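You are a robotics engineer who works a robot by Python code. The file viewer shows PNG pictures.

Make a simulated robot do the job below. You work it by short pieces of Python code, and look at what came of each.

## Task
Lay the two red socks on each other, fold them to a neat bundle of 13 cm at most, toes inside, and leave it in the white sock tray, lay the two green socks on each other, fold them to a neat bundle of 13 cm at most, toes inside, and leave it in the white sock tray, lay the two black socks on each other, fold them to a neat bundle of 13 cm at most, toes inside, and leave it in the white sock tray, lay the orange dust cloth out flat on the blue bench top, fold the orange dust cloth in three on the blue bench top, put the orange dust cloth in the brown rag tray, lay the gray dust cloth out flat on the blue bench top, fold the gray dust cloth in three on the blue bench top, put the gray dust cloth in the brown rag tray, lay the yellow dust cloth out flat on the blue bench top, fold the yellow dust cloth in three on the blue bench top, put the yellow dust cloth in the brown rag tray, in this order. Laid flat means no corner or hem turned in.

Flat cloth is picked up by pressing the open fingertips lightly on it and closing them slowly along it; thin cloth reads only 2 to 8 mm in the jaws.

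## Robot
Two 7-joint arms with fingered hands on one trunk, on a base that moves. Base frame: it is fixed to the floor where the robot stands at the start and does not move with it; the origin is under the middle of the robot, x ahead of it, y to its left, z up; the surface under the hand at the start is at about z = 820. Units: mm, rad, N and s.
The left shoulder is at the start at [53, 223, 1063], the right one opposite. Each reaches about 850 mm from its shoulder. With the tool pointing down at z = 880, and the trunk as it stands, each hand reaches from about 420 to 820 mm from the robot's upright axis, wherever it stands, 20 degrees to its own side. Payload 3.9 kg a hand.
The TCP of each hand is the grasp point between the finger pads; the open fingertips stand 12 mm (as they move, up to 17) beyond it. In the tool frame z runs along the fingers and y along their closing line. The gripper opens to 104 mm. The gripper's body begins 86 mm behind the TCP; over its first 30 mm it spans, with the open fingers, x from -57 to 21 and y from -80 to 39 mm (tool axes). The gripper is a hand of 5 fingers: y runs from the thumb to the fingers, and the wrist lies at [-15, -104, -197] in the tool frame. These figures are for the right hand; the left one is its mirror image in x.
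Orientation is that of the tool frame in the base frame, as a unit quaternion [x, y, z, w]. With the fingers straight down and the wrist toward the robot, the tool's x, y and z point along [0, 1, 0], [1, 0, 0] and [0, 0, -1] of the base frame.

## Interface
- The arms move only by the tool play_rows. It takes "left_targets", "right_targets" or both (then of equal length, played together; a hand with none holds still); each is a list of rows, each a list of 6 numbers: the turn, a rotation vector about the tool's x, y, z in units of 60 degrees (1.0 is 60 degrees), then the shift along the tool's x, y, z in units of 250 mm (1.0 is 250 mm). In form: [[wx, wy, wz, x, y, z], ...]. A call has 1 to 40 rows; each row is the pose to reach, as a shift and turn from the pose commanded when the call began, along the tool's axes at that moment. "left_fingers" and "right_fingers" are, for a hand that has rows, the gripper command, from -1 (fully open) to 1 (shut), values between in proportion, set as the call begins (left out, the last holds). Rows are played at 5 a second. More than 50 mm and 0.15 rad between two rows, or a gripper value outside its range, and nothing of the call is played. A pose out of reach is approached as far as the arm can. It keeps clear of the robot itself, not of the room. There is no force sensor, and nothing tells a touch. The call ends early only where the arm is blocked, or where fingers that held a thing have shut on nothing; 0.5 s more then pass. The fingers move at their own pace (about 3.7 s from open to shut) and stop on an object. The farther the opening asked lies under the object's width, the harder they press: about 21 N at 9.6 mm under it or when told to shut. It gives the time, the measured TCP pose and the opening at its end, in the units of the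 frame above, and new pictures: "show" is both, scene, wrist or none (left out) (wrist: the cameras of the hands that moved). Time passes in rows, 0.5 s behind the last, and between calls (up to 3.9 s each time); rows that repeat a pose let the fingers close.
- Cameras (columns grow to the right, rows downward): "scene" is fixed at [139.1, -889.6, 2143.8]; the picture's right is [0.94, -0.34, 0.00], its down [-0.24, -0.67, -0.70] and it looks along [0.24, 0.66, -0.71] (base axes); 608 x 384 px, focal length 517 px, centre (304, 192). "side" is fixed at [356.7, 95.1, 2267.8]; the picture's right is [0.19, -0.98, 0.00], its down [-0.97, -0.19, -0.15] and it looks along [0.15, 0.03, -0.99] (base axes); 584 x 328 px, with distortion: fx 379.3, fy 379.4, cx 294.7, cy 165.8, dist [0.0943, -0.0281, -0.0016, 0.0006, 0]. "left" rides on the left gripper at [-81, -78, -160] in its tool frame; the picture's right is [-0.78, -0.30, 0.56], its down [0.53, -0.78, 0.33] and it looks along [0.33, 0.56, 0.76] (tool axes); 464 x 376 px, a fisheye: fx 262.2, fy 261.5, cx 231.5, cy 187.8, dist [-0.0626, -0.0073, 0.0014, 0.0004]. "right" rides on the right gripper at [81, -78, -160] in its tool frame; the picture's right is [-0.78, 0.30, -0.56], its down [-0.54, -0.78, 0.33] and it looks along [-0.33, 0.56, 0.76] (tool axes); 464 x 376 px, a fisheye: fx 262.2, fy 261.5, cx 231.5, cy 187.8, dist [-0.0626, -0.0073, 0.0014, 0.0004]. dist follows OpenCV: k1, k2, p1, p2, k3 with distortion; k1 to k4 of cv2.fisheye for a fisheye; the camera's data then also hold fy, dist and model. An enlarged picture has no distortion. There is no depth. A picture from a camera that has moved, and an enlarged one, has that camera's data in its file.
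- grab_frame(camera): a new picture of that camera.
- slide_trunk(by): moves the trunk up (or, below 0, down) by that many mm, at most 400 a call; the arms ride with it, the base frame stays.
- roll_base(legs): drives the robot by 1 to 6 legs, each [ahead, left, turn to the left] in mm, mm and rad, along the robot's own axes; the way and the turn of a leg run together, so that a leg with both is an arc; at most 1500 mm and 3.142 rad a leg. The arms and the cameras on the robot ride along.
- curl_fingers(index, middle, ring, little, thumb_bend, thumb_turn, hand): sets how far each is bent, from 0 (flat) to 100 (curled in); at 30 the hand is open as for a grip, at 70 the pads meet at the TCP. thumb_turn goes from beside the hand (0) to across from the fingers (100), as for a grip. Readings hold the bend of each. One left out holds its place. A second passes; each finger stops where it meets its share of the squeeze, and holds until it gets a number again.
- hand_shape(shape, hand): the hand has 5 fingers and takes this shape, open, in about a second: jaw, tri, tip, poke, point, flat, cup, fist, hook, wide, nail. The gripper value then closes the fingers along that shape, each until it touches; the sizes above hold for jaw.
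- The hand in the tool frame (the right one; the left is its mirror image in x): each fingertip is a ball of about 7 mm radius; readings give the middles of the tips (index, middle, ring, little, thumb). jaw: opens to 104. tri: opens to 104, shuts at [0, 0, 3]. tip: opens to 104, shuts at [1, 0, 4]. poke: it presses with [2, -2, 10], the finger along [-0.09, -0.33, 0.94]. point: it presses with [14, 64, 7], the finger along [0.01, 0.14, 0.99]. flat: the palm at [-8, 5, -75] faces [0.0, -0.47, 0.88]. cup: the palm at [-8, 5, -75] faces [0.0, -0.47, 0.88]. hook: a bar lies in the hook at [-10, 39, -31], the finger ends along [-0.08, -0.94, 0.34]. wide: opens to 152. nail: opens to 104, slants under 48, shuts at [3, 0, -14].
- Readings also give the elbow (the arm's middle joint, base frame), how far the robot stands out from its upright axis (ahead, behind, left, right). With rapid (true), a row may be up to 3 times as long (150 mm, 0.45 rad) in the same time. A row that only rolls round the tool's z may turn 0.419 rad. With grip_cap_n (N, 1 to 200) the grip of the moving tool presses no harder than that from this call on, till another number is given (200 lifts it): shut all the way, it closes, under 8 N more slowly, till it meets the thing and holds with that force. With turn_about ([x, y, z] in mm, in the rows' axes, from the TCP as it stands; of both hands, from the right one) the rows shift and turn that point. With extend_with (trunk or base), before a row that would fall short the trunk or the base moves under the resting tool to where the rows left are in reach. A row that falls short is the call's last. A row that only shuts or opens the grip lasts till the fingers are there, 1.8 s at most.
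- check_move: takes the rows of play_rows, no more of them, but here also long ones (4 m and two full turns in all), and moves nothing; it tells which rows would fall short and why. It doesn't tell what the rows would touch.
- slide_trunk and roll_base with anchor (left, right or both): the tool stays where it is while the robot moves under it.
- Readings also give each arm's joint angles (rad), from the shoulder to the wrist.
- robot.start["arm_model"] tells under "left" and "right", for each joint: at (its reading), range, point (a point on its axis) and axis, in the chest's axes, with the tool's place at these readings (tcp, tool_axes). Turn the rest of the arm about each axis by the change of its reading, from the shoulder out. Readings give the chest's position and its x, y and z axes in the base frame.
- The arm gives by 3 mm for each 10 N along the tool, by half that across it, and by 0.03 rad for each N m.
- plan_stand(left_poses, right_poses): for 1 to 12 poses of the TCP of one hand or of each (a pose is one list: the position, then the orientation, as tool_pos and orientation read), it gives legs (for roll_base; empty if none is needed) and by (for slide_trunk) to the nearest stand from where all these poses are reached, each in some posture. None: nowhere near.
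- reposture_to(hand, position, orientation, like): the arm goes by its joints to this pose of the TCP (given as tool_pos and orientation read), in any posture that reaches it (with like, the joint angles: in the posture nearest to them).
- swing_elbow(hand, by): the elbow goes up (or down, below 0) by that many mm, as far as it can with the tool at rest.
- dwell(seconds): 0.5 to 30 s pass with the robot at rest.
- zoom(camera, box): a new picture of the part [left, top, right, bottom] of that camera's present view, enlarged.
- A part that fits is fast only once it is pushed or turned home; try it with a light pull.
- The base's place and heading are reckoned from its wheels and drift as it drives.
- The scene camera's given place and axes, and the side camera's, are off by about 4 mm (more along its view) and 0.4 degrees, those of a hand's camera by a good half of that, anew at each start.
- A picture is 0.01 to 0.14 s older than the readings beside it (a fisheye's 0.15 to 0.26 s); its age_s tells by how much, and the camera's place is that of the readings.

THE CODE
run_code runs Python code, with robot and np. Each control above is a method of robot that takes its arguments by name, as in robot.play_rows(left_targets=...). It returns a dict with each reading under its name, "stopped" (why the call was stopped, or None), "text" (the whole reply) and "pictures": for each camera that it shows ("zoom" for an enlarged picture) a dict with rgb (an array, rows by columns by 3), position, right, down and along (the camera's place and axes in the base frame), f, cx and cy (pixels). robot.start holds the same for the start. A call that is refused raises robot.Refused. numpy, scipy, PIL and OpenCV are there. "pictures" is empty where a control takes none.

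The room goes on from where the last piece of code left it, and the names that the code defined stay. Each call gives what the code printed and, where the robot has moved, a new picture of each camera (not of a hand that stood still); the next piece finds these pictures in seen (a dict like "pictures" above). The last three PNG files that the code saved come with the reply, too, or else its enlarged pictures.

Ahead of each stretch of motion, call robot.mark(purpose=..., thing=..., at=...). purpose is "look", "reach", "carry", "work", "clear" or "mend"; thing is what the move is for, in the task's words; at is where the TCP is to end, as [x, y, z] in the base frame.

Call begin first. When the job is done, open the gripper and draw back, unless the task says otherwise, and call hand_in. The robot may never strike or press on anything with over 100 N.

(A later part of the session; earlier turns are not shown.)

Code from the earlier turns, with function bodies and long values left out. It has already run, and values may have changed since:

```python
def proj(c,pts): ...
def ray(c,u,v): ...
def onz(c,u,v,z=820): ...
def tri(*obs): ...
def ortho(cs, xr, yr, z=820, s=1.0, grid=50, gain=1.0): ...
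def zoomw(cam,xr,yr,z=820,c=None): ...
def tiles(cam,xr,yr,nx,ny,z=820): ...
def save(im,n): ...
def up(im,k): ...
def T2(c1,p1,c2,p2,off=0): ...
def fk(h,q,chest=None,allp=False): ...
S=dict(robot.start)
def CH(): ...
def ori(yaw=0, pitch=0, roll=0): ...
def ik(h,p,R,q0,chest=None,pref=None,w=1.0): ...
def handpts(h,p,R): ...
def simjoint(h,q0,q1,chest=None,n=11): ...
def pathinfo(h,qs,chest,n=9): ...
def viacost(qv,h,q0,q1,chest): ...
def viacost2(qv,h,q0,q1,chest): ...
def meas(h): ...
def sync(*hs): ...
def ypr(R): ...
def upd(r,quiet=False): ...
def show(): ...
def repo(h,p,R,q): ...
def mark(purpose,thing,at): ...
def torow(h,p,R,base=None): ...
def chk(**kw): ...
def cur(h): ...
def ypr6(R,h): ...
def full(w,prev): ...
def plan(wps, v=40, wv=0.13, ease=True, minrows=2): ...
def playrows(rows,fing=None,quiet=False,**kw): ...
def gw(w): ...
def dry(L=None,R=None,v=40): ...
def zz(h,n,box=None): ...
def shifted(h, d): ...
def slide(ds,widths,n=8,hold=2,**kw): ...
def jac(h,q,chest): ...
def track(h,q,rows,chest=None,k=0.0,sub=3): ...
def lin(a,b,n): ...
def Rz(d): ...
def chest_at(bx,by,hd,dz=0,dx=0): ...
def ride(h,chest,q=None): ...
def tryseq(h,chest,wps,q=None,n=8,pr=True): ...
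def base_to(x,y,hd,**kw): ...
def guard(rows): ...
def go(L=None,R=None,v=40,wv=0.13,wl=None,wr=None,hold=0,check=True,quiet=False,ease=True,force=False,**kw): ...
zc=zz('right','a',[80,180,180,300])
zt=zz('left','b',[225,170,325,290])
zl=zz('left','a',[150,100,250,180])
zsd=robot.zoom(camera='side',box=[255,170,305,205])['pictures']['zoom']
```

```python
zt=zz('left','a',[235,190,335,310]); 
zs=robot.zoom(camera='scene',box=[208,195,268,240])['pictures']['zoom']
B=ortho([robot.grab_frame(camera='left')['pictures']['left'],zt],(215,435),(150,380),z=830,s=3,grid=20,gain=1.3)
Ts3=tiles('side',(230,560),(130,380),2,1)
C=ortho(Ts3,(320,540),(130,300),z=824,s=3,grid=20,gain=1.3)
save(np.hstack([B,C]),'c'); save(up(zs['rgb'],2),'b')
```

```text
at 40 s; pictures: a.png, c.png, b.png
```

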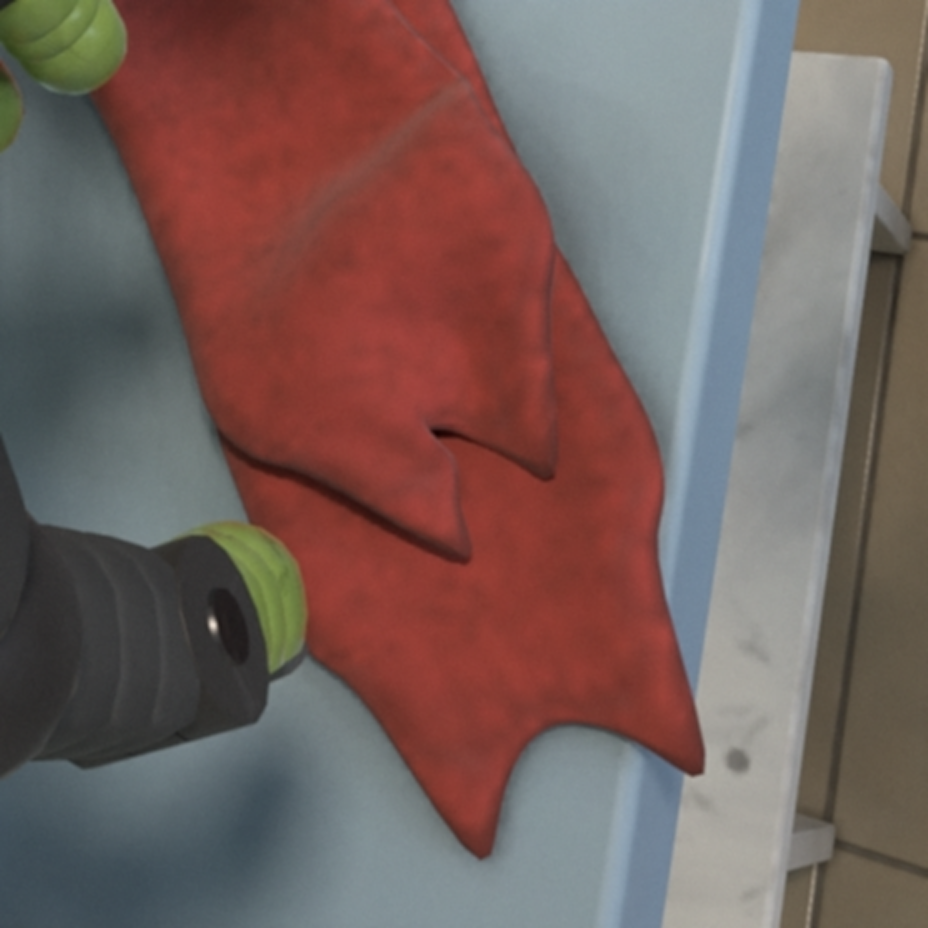

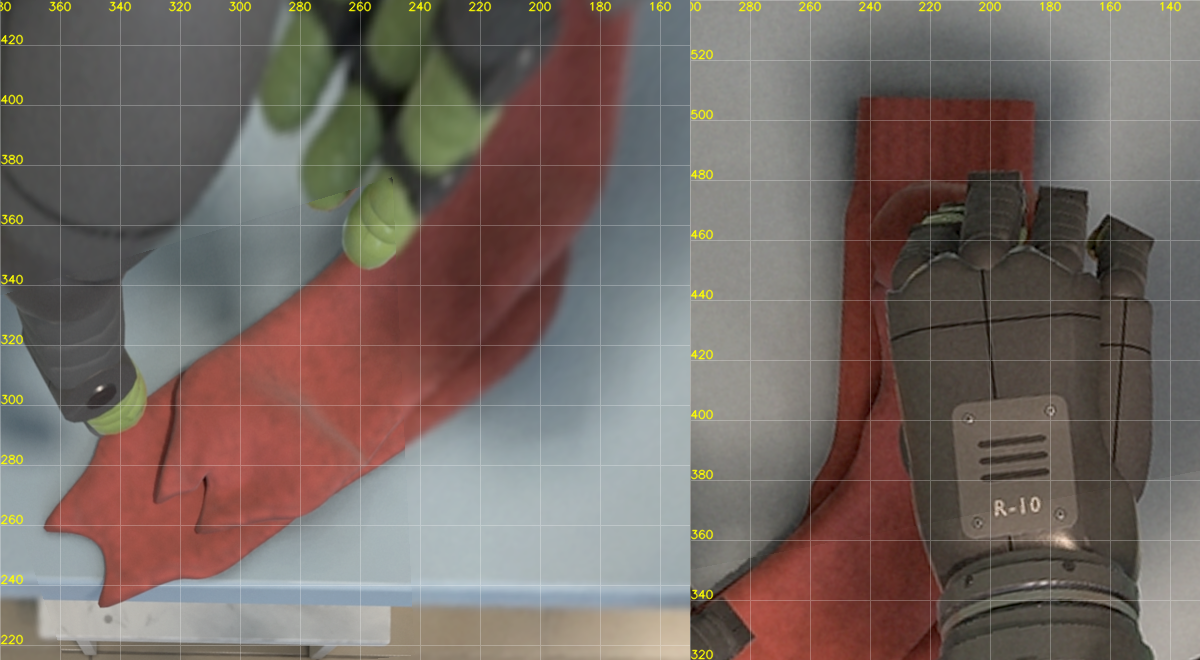

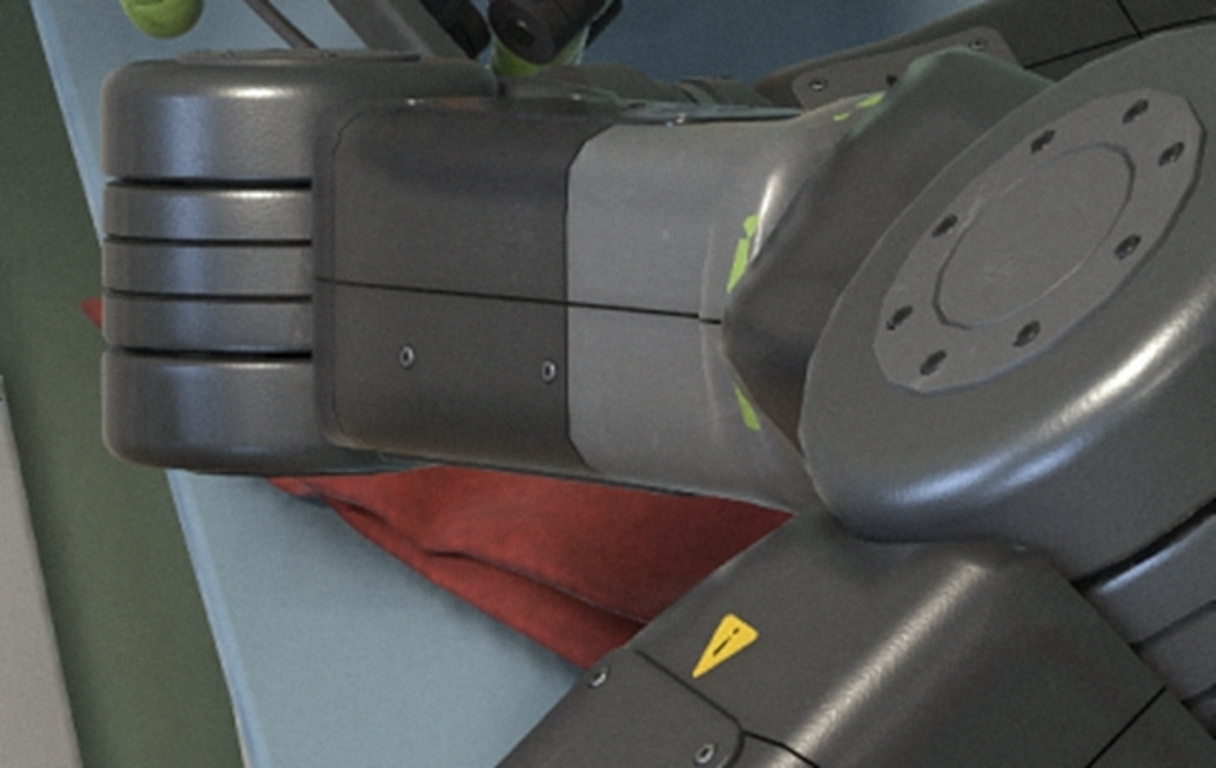

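```python
def spheres(h,w,width=40):
    R=ori(*w[3:]); o=width/2+7
    L=[(6,o,3,9),(-11,o,4,9),(-28,o,0,9),(-43,o,-12,9),(0,-o,3,9),(8,o+14,-35,12),(-12,o+14,-35,12),(-32,o+14,-35,12),(-47,o+10,-40,11),(0,-o-14,-35,13),
       (8,38,-85,17),(-18,38,-85,18),(-42,34,-85,17),(0,-55,-80,20),(0,0,-105,26),(-35,0,-105,26),(-15,-40,-135,42),(-15,-72,-165,42),(-15,-104,-197,62),(81,-78,-162,26),(50,-78,-162,12)]
    L=np.array(L,float)
    if h=='left': L[:,0]*=-1
    return L[:,:3]@R.T+w[:3],L[:,3]
def gap(wl,wr,a=40,b=40):
    p,r=spheres('left',wl,a); q,s=spheres('right',wr,b)
    return (np.linalg.norm(p[:,None]-q[None],axis=2)-r[:,None]-s[None]).min()
print('gap now',gap(cur('left'),cur('right'),54,0))
rows=plan({'left':[[283,302,868,-53,0,0],[285,299,840]],'right':[[445,205,892,6,12,0],[442,207,890,6,4,0]]},v=[20,12])
print([round(gap(a,b,30,0)) for a,b in zip(rows['left'],rows['right'])])
go(L=[[283,302,868,-53,0,0],[285,299,840]],R=[[445,205,892,6,12,0],[442,207,890,6,4,0]],v=[20,12],wl=22)
slide({'left':[0,0,0]},{'left':0},n=1,hold=4)
zz('left','a');zz('right','b',[60,150,300,376])
```

```text
gap now -28.728031693814295
[-25, 1, 22, 32, 42, 48, 51]
left [284.6 299.2 840.1] ypr [-53.2   0.   -0.3] w 20.8 q [ 1.37  0.56 -1.13  1.6   1.64 -1.29 -0.62] elb [-54.0, 463.0, 971.0] ('err', array([-0.4,  0.2,  0.1]))
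right [441.7 207.7 890.3] ypr [ 5.9  3.9 -0. ] w 0.0 q [ 2.12  0.38 -2.03  1.71 -1.95  1.4  -1.25] elb [373.0, -106.0, 1174.0] ('err', array([-0.3,  0.7,  0.3]))
t 41.4 base [-100.3, -36.0, 0.619] chest [-84.0, -27.7, 1067.9] 8.8 [-186.0, 205.0]
left [284.7 299.2 840.2] ypr [-53.2   0.   -0.3] w 0.0 q [ 1.37  0.56 -1.13  1.6   1.64 -1.29 -0.62] elb [-54.0, 463.0, 971.0] ('err', array([-0.3,  0.2,  0.2]))
right [442.  207.6 890.1] ypr [ 5.9  3.9 -0. ] w 0.0 q [ 2.12  0.38 -2.03  1.71 -1.95  1.4  -1.25] elb [373.0, -106.0, 1174.0] ('err', array([0. , 0.6, 0.1]))
t 44.0 base [-100.3, -36.0, 0.619] chest [-84.0, -27.7, 1067.9] 8.8 [-186.0, 205.0]
at 44 s; pictures: scene, right, left, side, a.png, b.png
```

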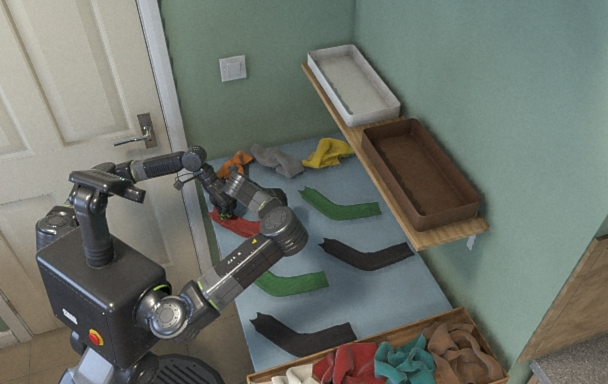

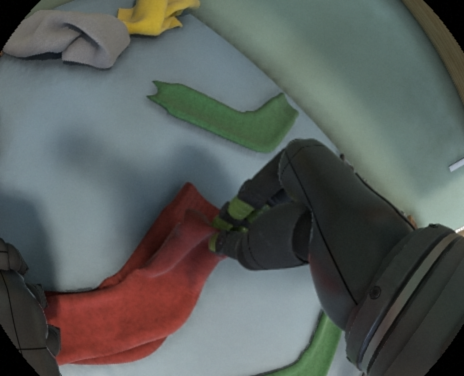

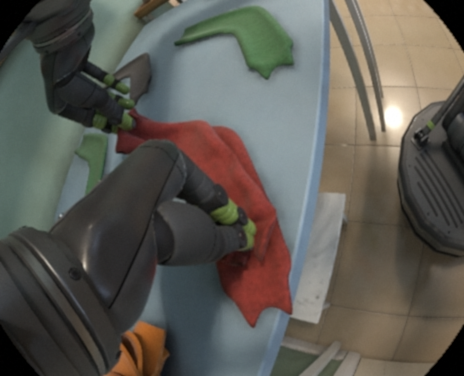

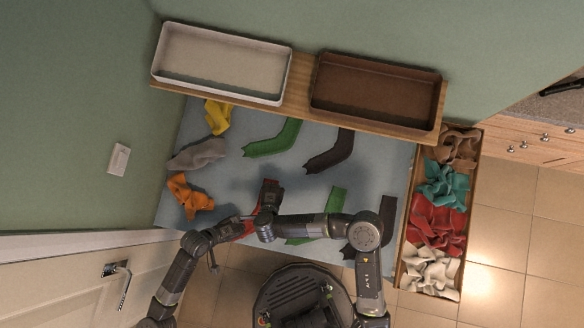

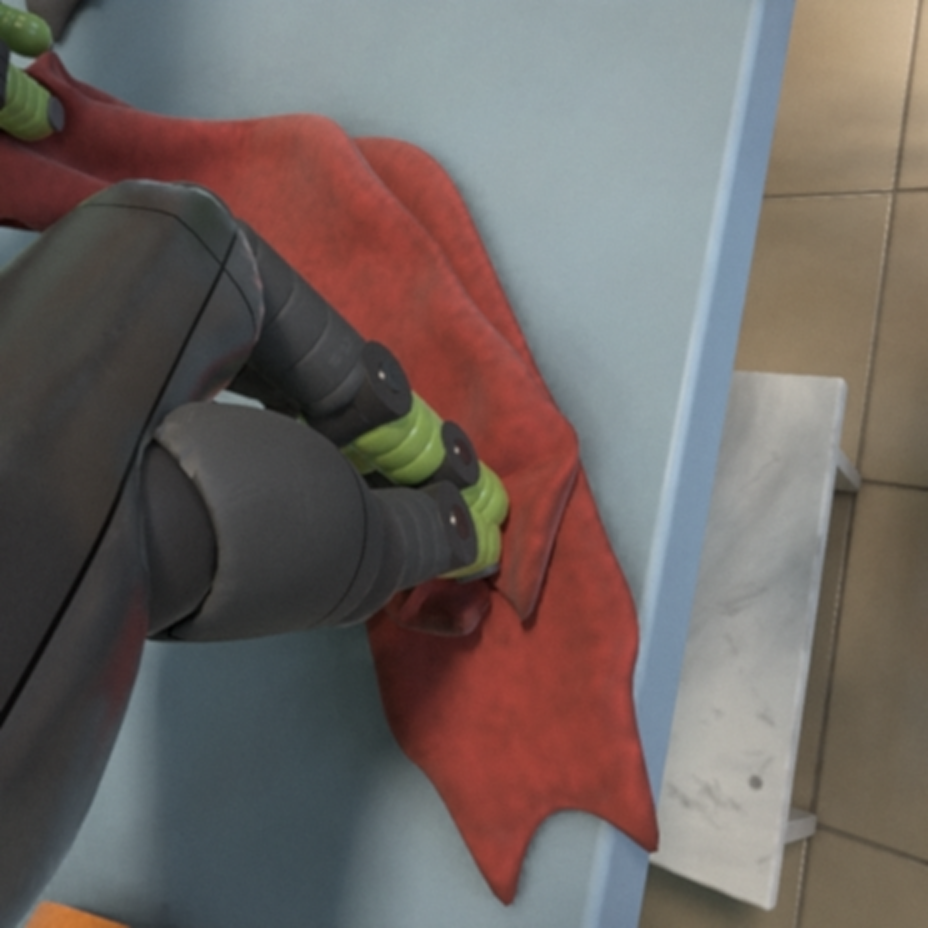

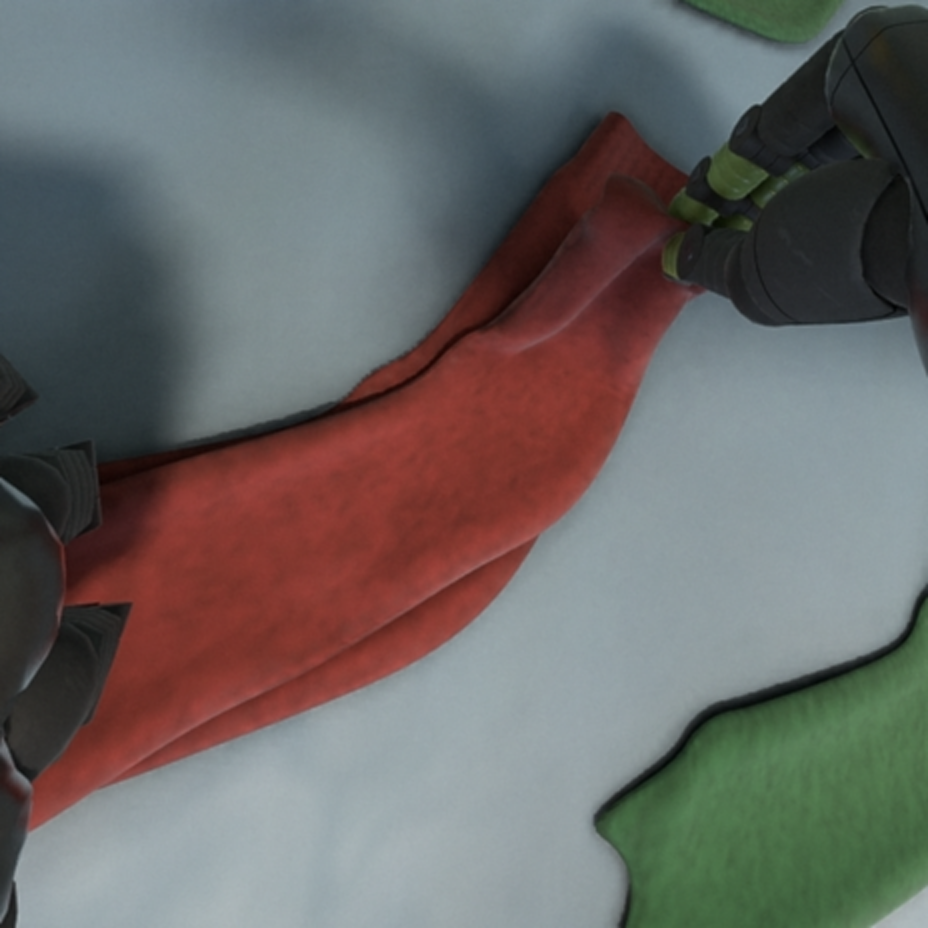

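```python
go(L=[[282,304,858],[268,329,852]],R=[[437,210,890],[425,218,886]],v=12)
zz('left','a');zz('right','b',[60,150,300,376])
zs=robot.zoom(camera='scene',box=[200,190,280,245])['pictures']['zoom'];save(up(zs['rgb'],2),'c')
```

```text
left [267.5 329.1 852.2] ypr [-53.2   0.1  -0.1] w 0.0 q [ 1.38  0.64 -1.11  1.6   1.7  -1.32 -0.68] elb [-75.1, 473.0, 980.0] ('err', array([-0.5,  0.1,  0.2]))
right [424.9 218.9 885.9] ypr [ 5.9  3.9 -0. ] w 0.0 q [ 2.1   0.34 -2.02  1.71 -1.95  1.42 -1.21] elb [369.0, -91.0, 1173.0] ('err', array([-0.1,  0.9, -0.1]))
t 46.3 base [-100.3, -36.0, 0.619] chest [-84.6, -27.8, 1069.3] 8.7 [-186.0, 205.0]
at 46 s; pictures: scene, right, left, side, a.png, b.png, c.png
```

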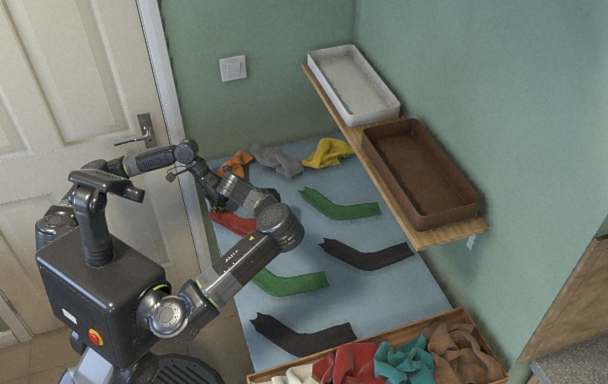

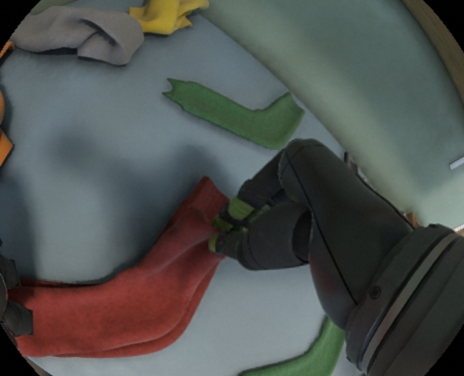

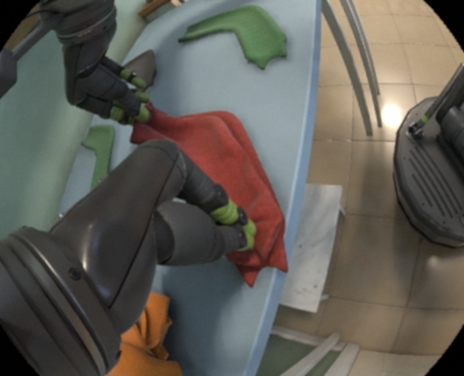

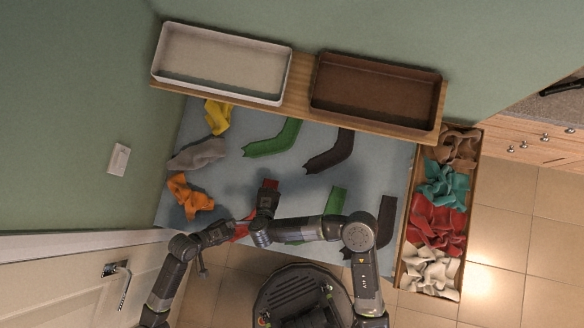

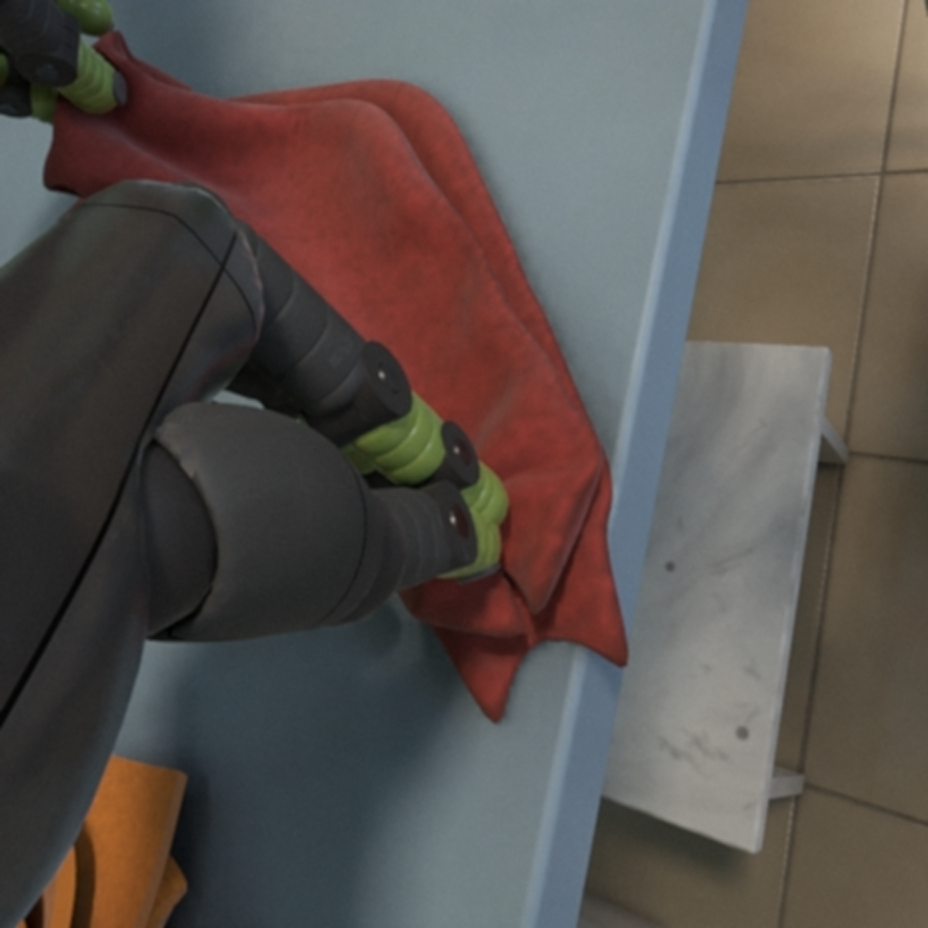

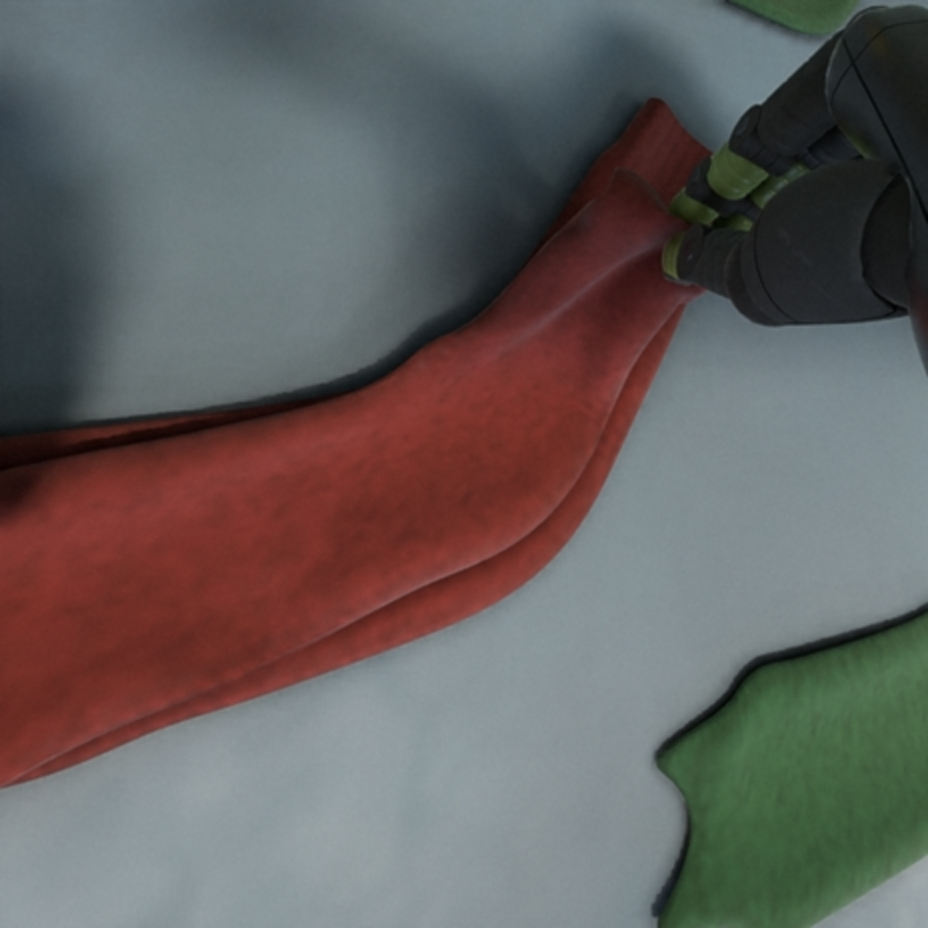

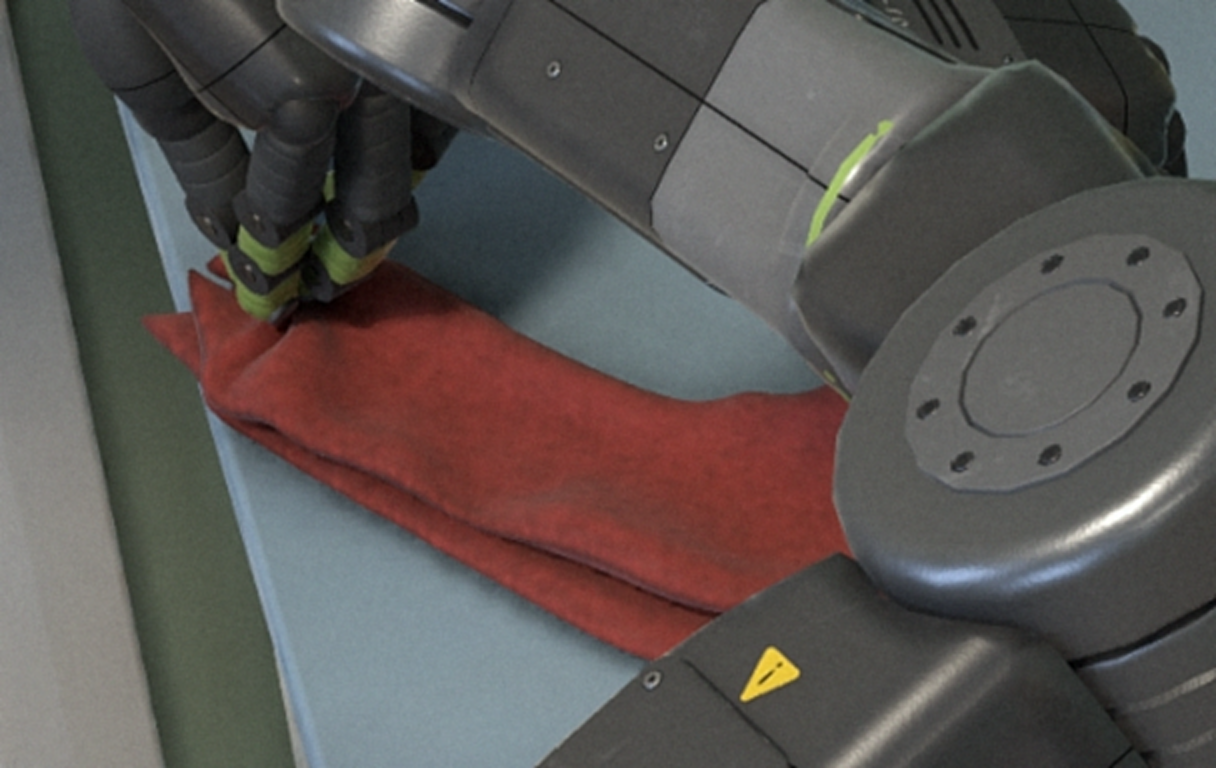

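```python
_go=go
def go(L=None,R=None,v=40,wv=0.13,mingap=0,**kw):
    rows=plan({h:x for h,x in(('left',L),('right',R)) if x is not None},v,wv)
    N=len(next(iter(rows.values())))
    a=rows.get('left',[cur('left')]*N); b=rows.get('right',[cur('right')]*N)
    g=min(gap(x,y,S['left_width'],S['right_width']) for x,y in zip(a,b))
    if g<mingap: raise RuntimeError('hands too near: %.0f'%g)
    return _go(L=L,R=R,v=v,wv=wv,**kw)
go(L=[[267,330,843]],v=8,quiet=True)
slide({'left':[0,0,0]},{'left':24},n=1,hold=2,quiet=True)
go(L=[[265,333,865],[235,345,895,-35,0,0]],v=[15,22],wl=40)
zl=zz('left','a',[110,60,250,200]);zz('right','b',[130,160,260,300])
save(up(robot.zoom(camera='side',box=[215,160,315,250])['pictures']['zoom']['rgb'],2),'c')
```

```text
left [234.6 345.2 895.5] ypr [-35.    0.1   0.1] w 38.9 q [ 1.41  0.79 -1.06  1.83  1.6  -1.28 -0.27] elb [-122.0, 491.0, 1000.0] ('err', array([-0.4,  0.2,  0.5]))
right [424.9 218.9 886. ] ypr [ 5.9  3.9 -0. ] w 0.0 q [ 2.1   0.34 -2.02  1.71 -1.95  1.42 -1.21] elb [369.0, -91.0, 1173.0] ('err', array([-0.1,  0.9,  0. ]))
t 50.2 base [-100.3, -36.0, 0.619] chest [-85.0, -27.8, 1069.3] 8.7 [-186.0, 205.0]
at 50 s; pictures: scene, left, side, a.png, b.png, c.png
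```

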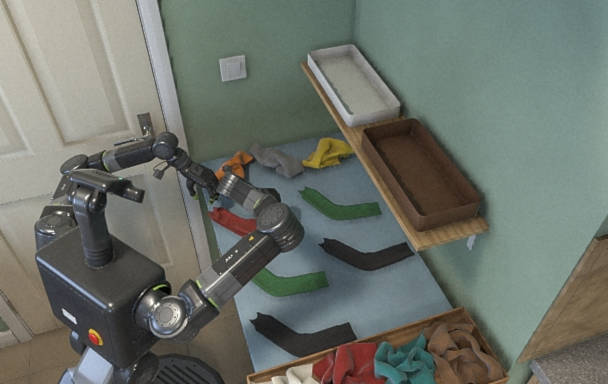

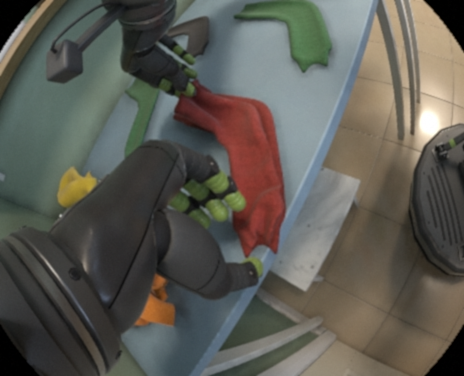

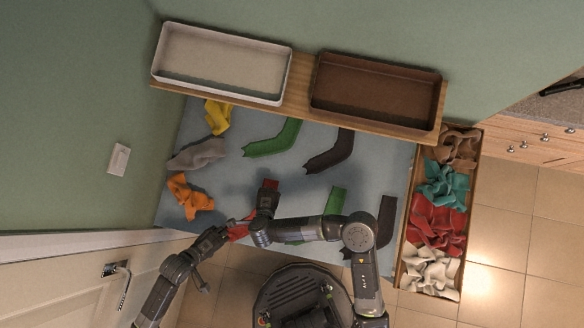

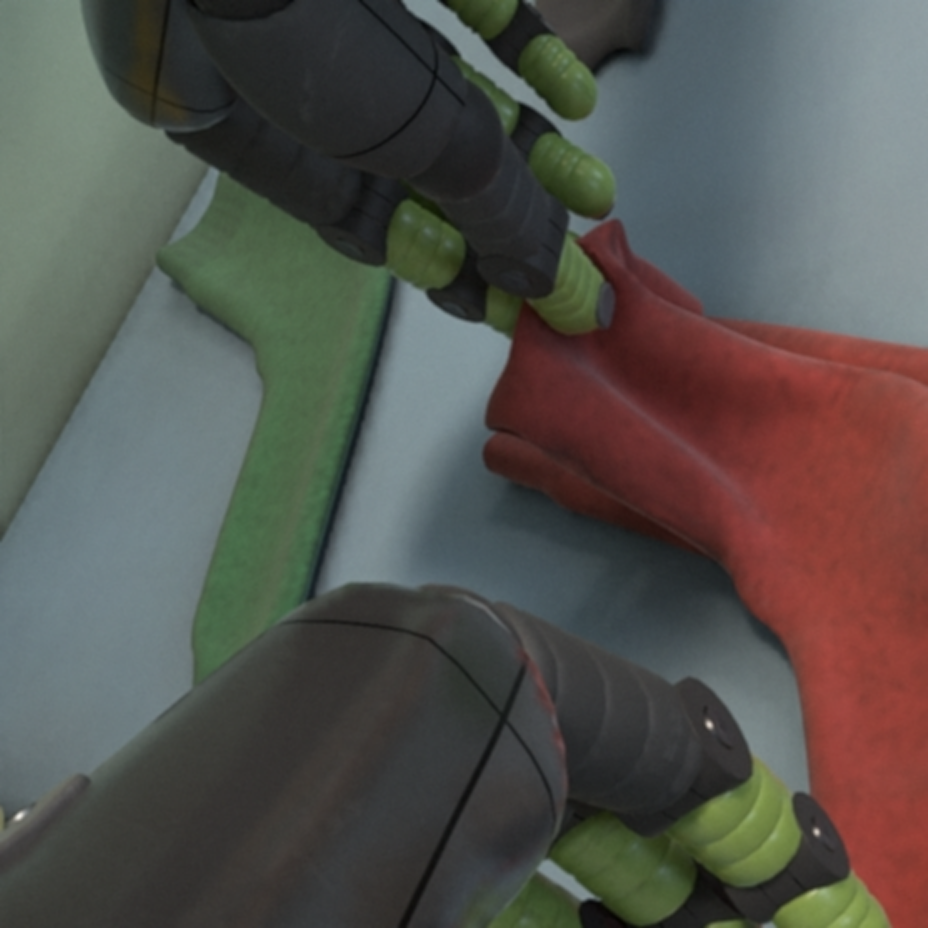

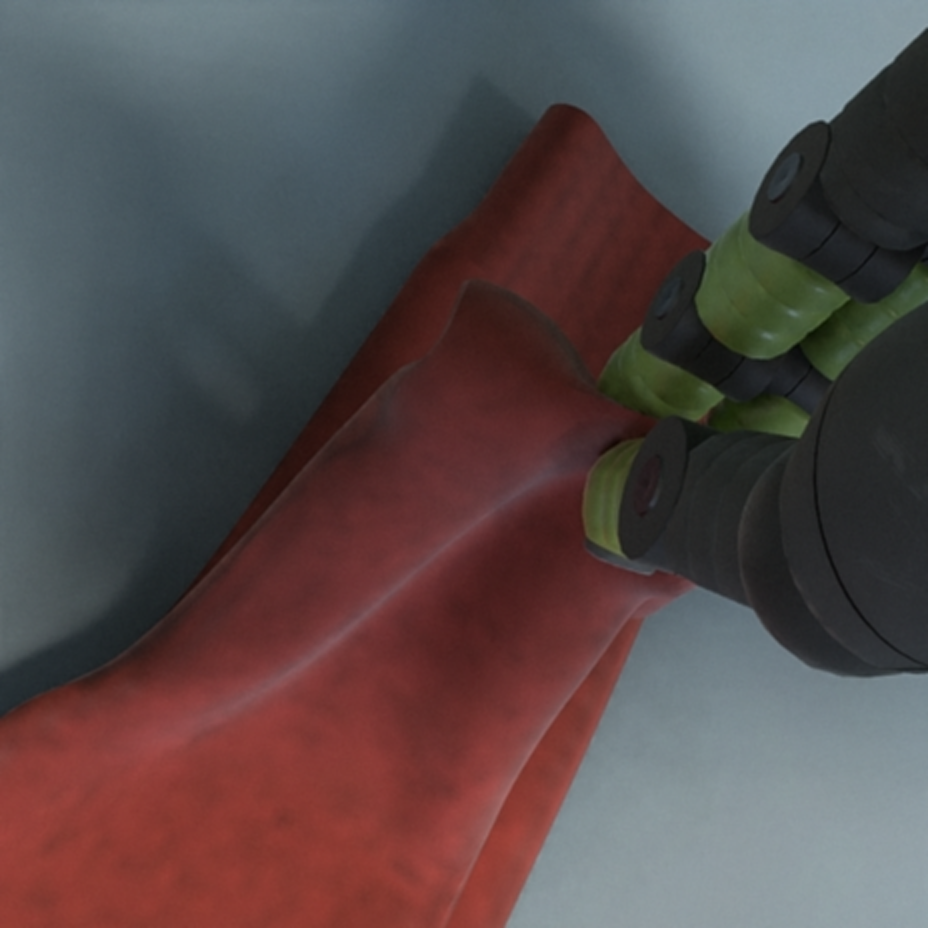

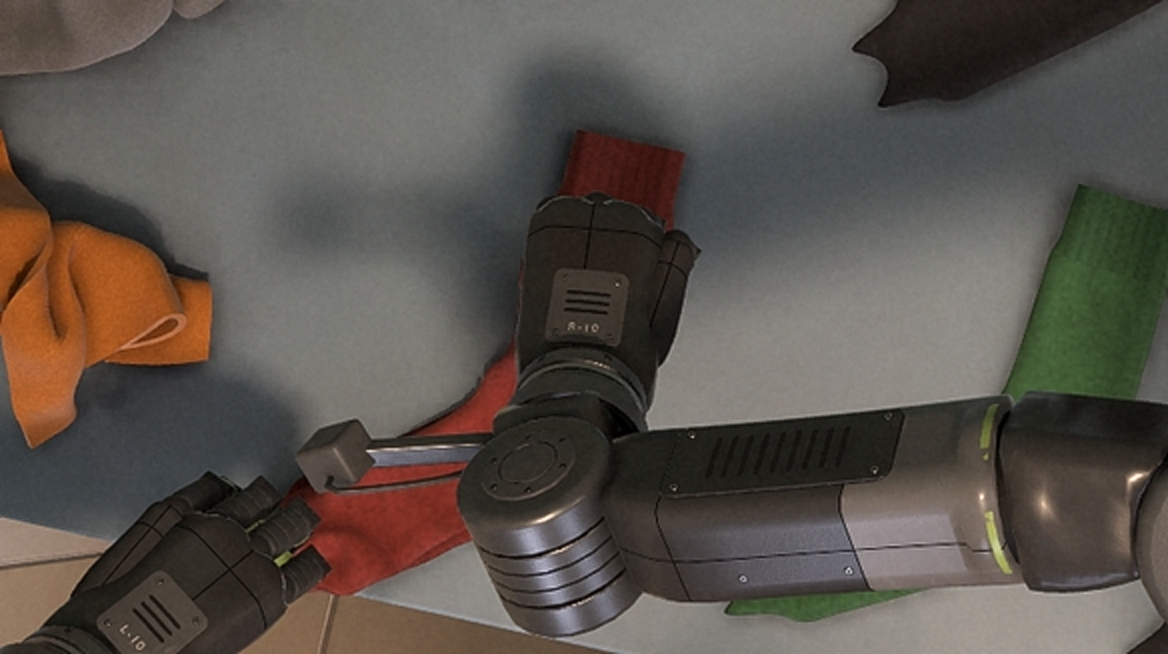

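```python
go(R=[[441,217,876,12,20,0],[440,217,862,12,24,0],[424,217,848,10,15,0],[422,217,844,6,3,0]],v=[14,8,8,8])
zl=zz('left','a',[110,60,250,200]);zz('right','b',[130,160,260,300])
save(up(robot.zoom(camera='side',box=[215,160,315,250])['pictures']['zoom']['rgb'],2),'c')
```

```text
left [234.6 345.2 895.2] ypr [-35.2  -0.1   0.1] w 38.9 q [ 1.41  0.79 -1.06  1.83  1.6  -1.28 -0.28] elb [-121.0, 491.0, 1000.0] ('err', array([-0.4,  0.2,  0.2]))
right [422.6 217.1 843.5] ypr [5.8 3.  0.3] w 0.0 q [ 2.02  0.33 -2.05  1.71 -2.02  1.39 -1.16] elb [375.0, -86.0, 1149.0] ('err', array([ 0.6,  0.1, -0.5]))
t 53.4 base [-100.3, -36.0, 0.619] chest [-84.9, -27.7, 1069.3] 8.7 [-186.0, 205.0]
at 54 s; pictures: scene, right, side, a.png, b.png, c.png
```

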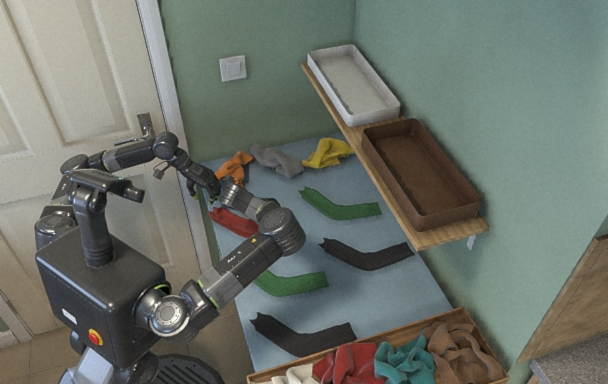

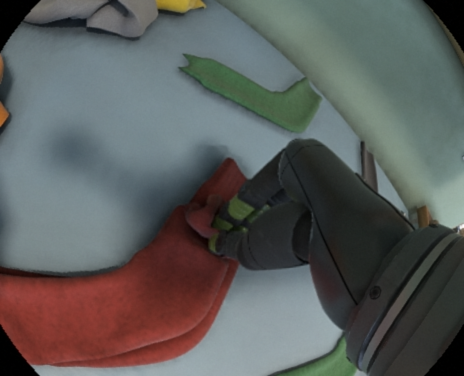

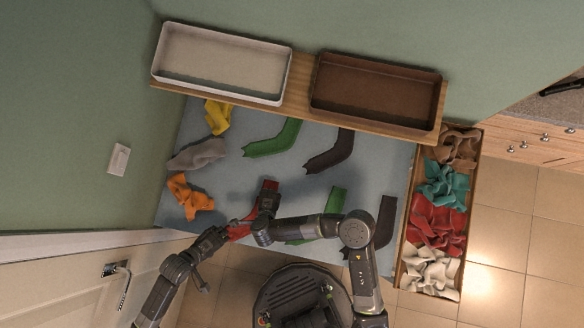

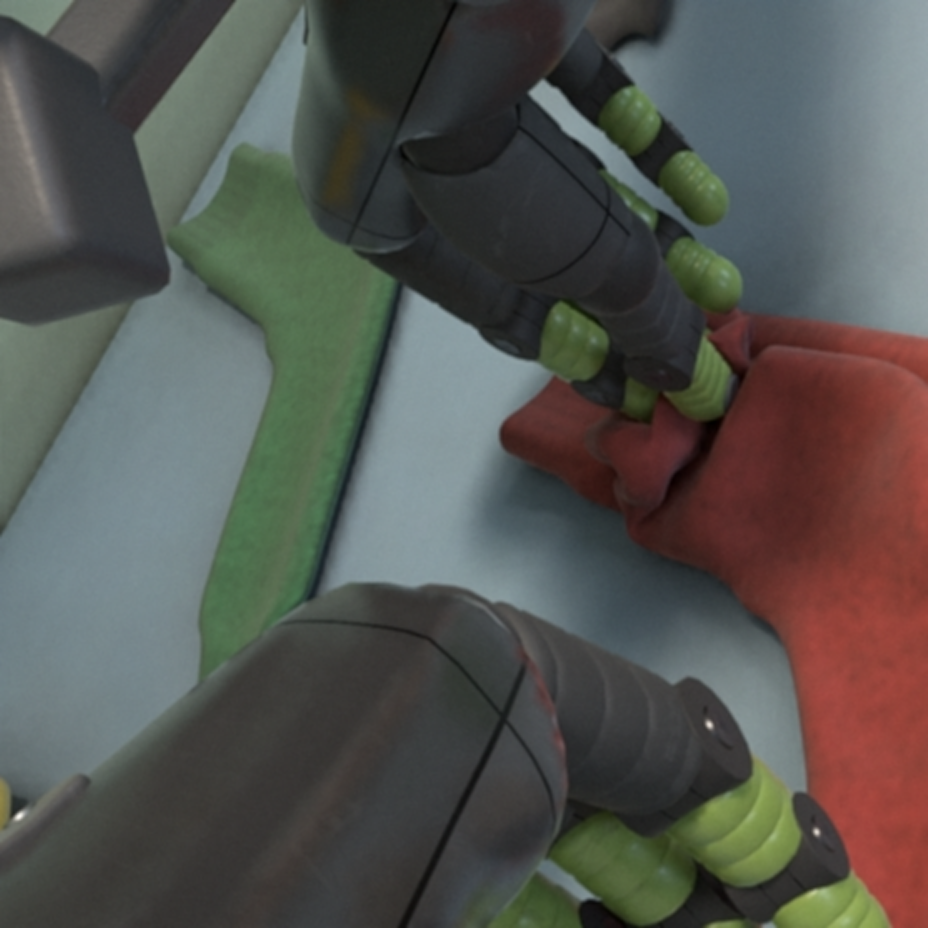

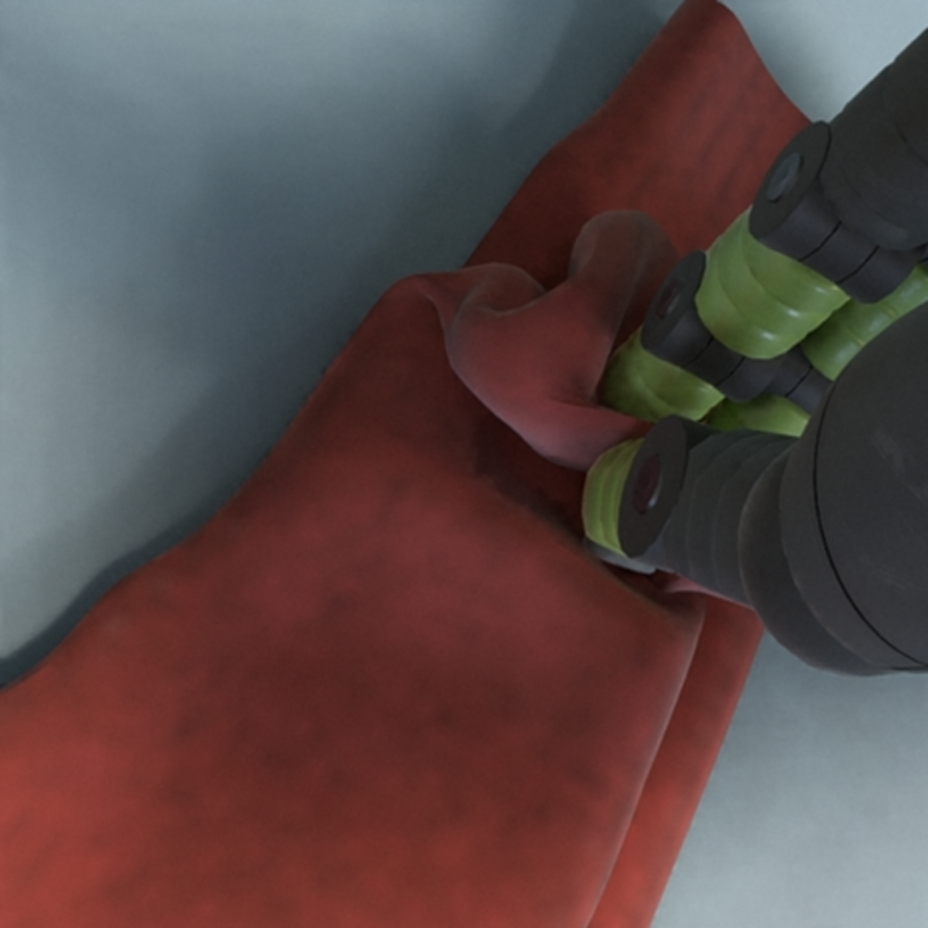

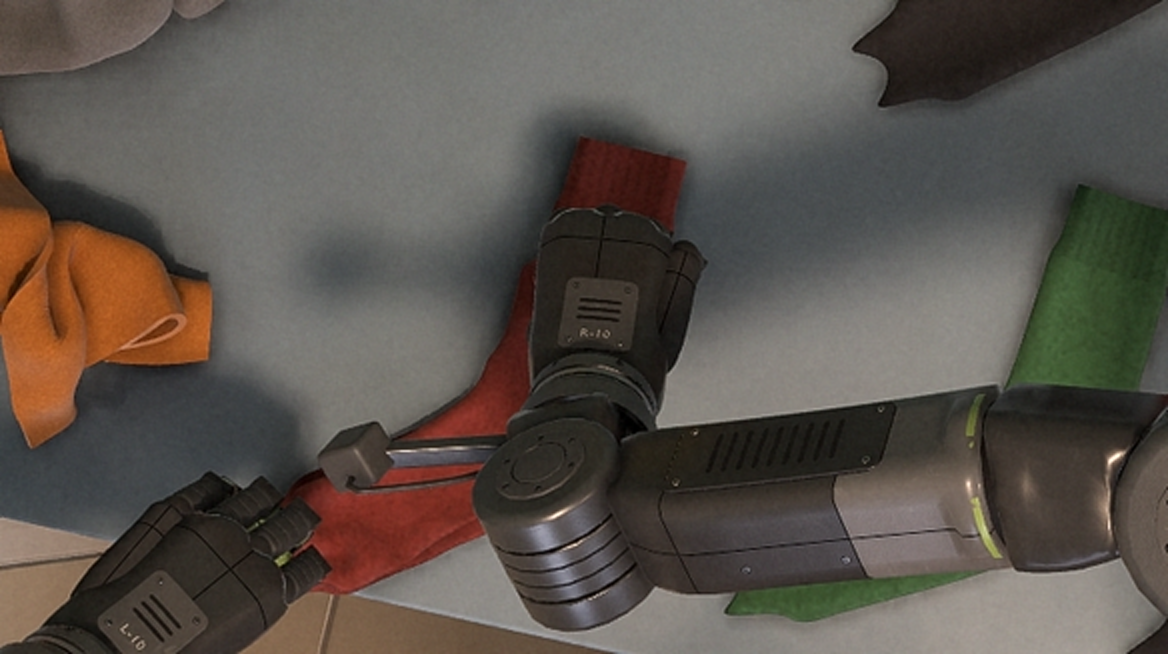

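```python
go(R=[[448,217,847]],v=9,quiet=True)
slide({'right':[0,0,0]},{'right':30},n=1,hold=2,quiet=True)
go(R=[[449,216,875],[470,170,915,10,0,0]],v=[15,22])
zl=zz('left','a',[130,60,230,160]);zc=zz('right','b',[80,170,200,300])
zsd=robot.zoom(camera='side',box=[245,170,305,215])['pictures']['zoom']; save(up(zsd['rgb'],2),'c')
```

```text
left [234.8 344.7 895.3] ypr [-35.2  -0.1   0.1] w 38.9 q [ 1.41  0.79 -1.06  1.83  1.6  -1.28 -0.28] elb [-121.0, 491.0, 999.0] ('err', array([-0.2, -0.3,  0.3]))
right [469.9 170.2 915.1] ypr [ 9.7  0.2 -0.1] w 29.4 q [ 2.16  0.54 -2.01  1.73 -1.89  1.34 -1.47] elb [381.0, -159.0, 1180.0] ('err', array([-0.1,  0.2,  0.1]))
t 59.5 base [-100.3, -36.0, 0.619] chest [-84.5, -28.0, 1068.6] 8.8 [-186.0, 205.0]
at 59 s; pictures: scene, right, side, a.png, b.png, c.png
```

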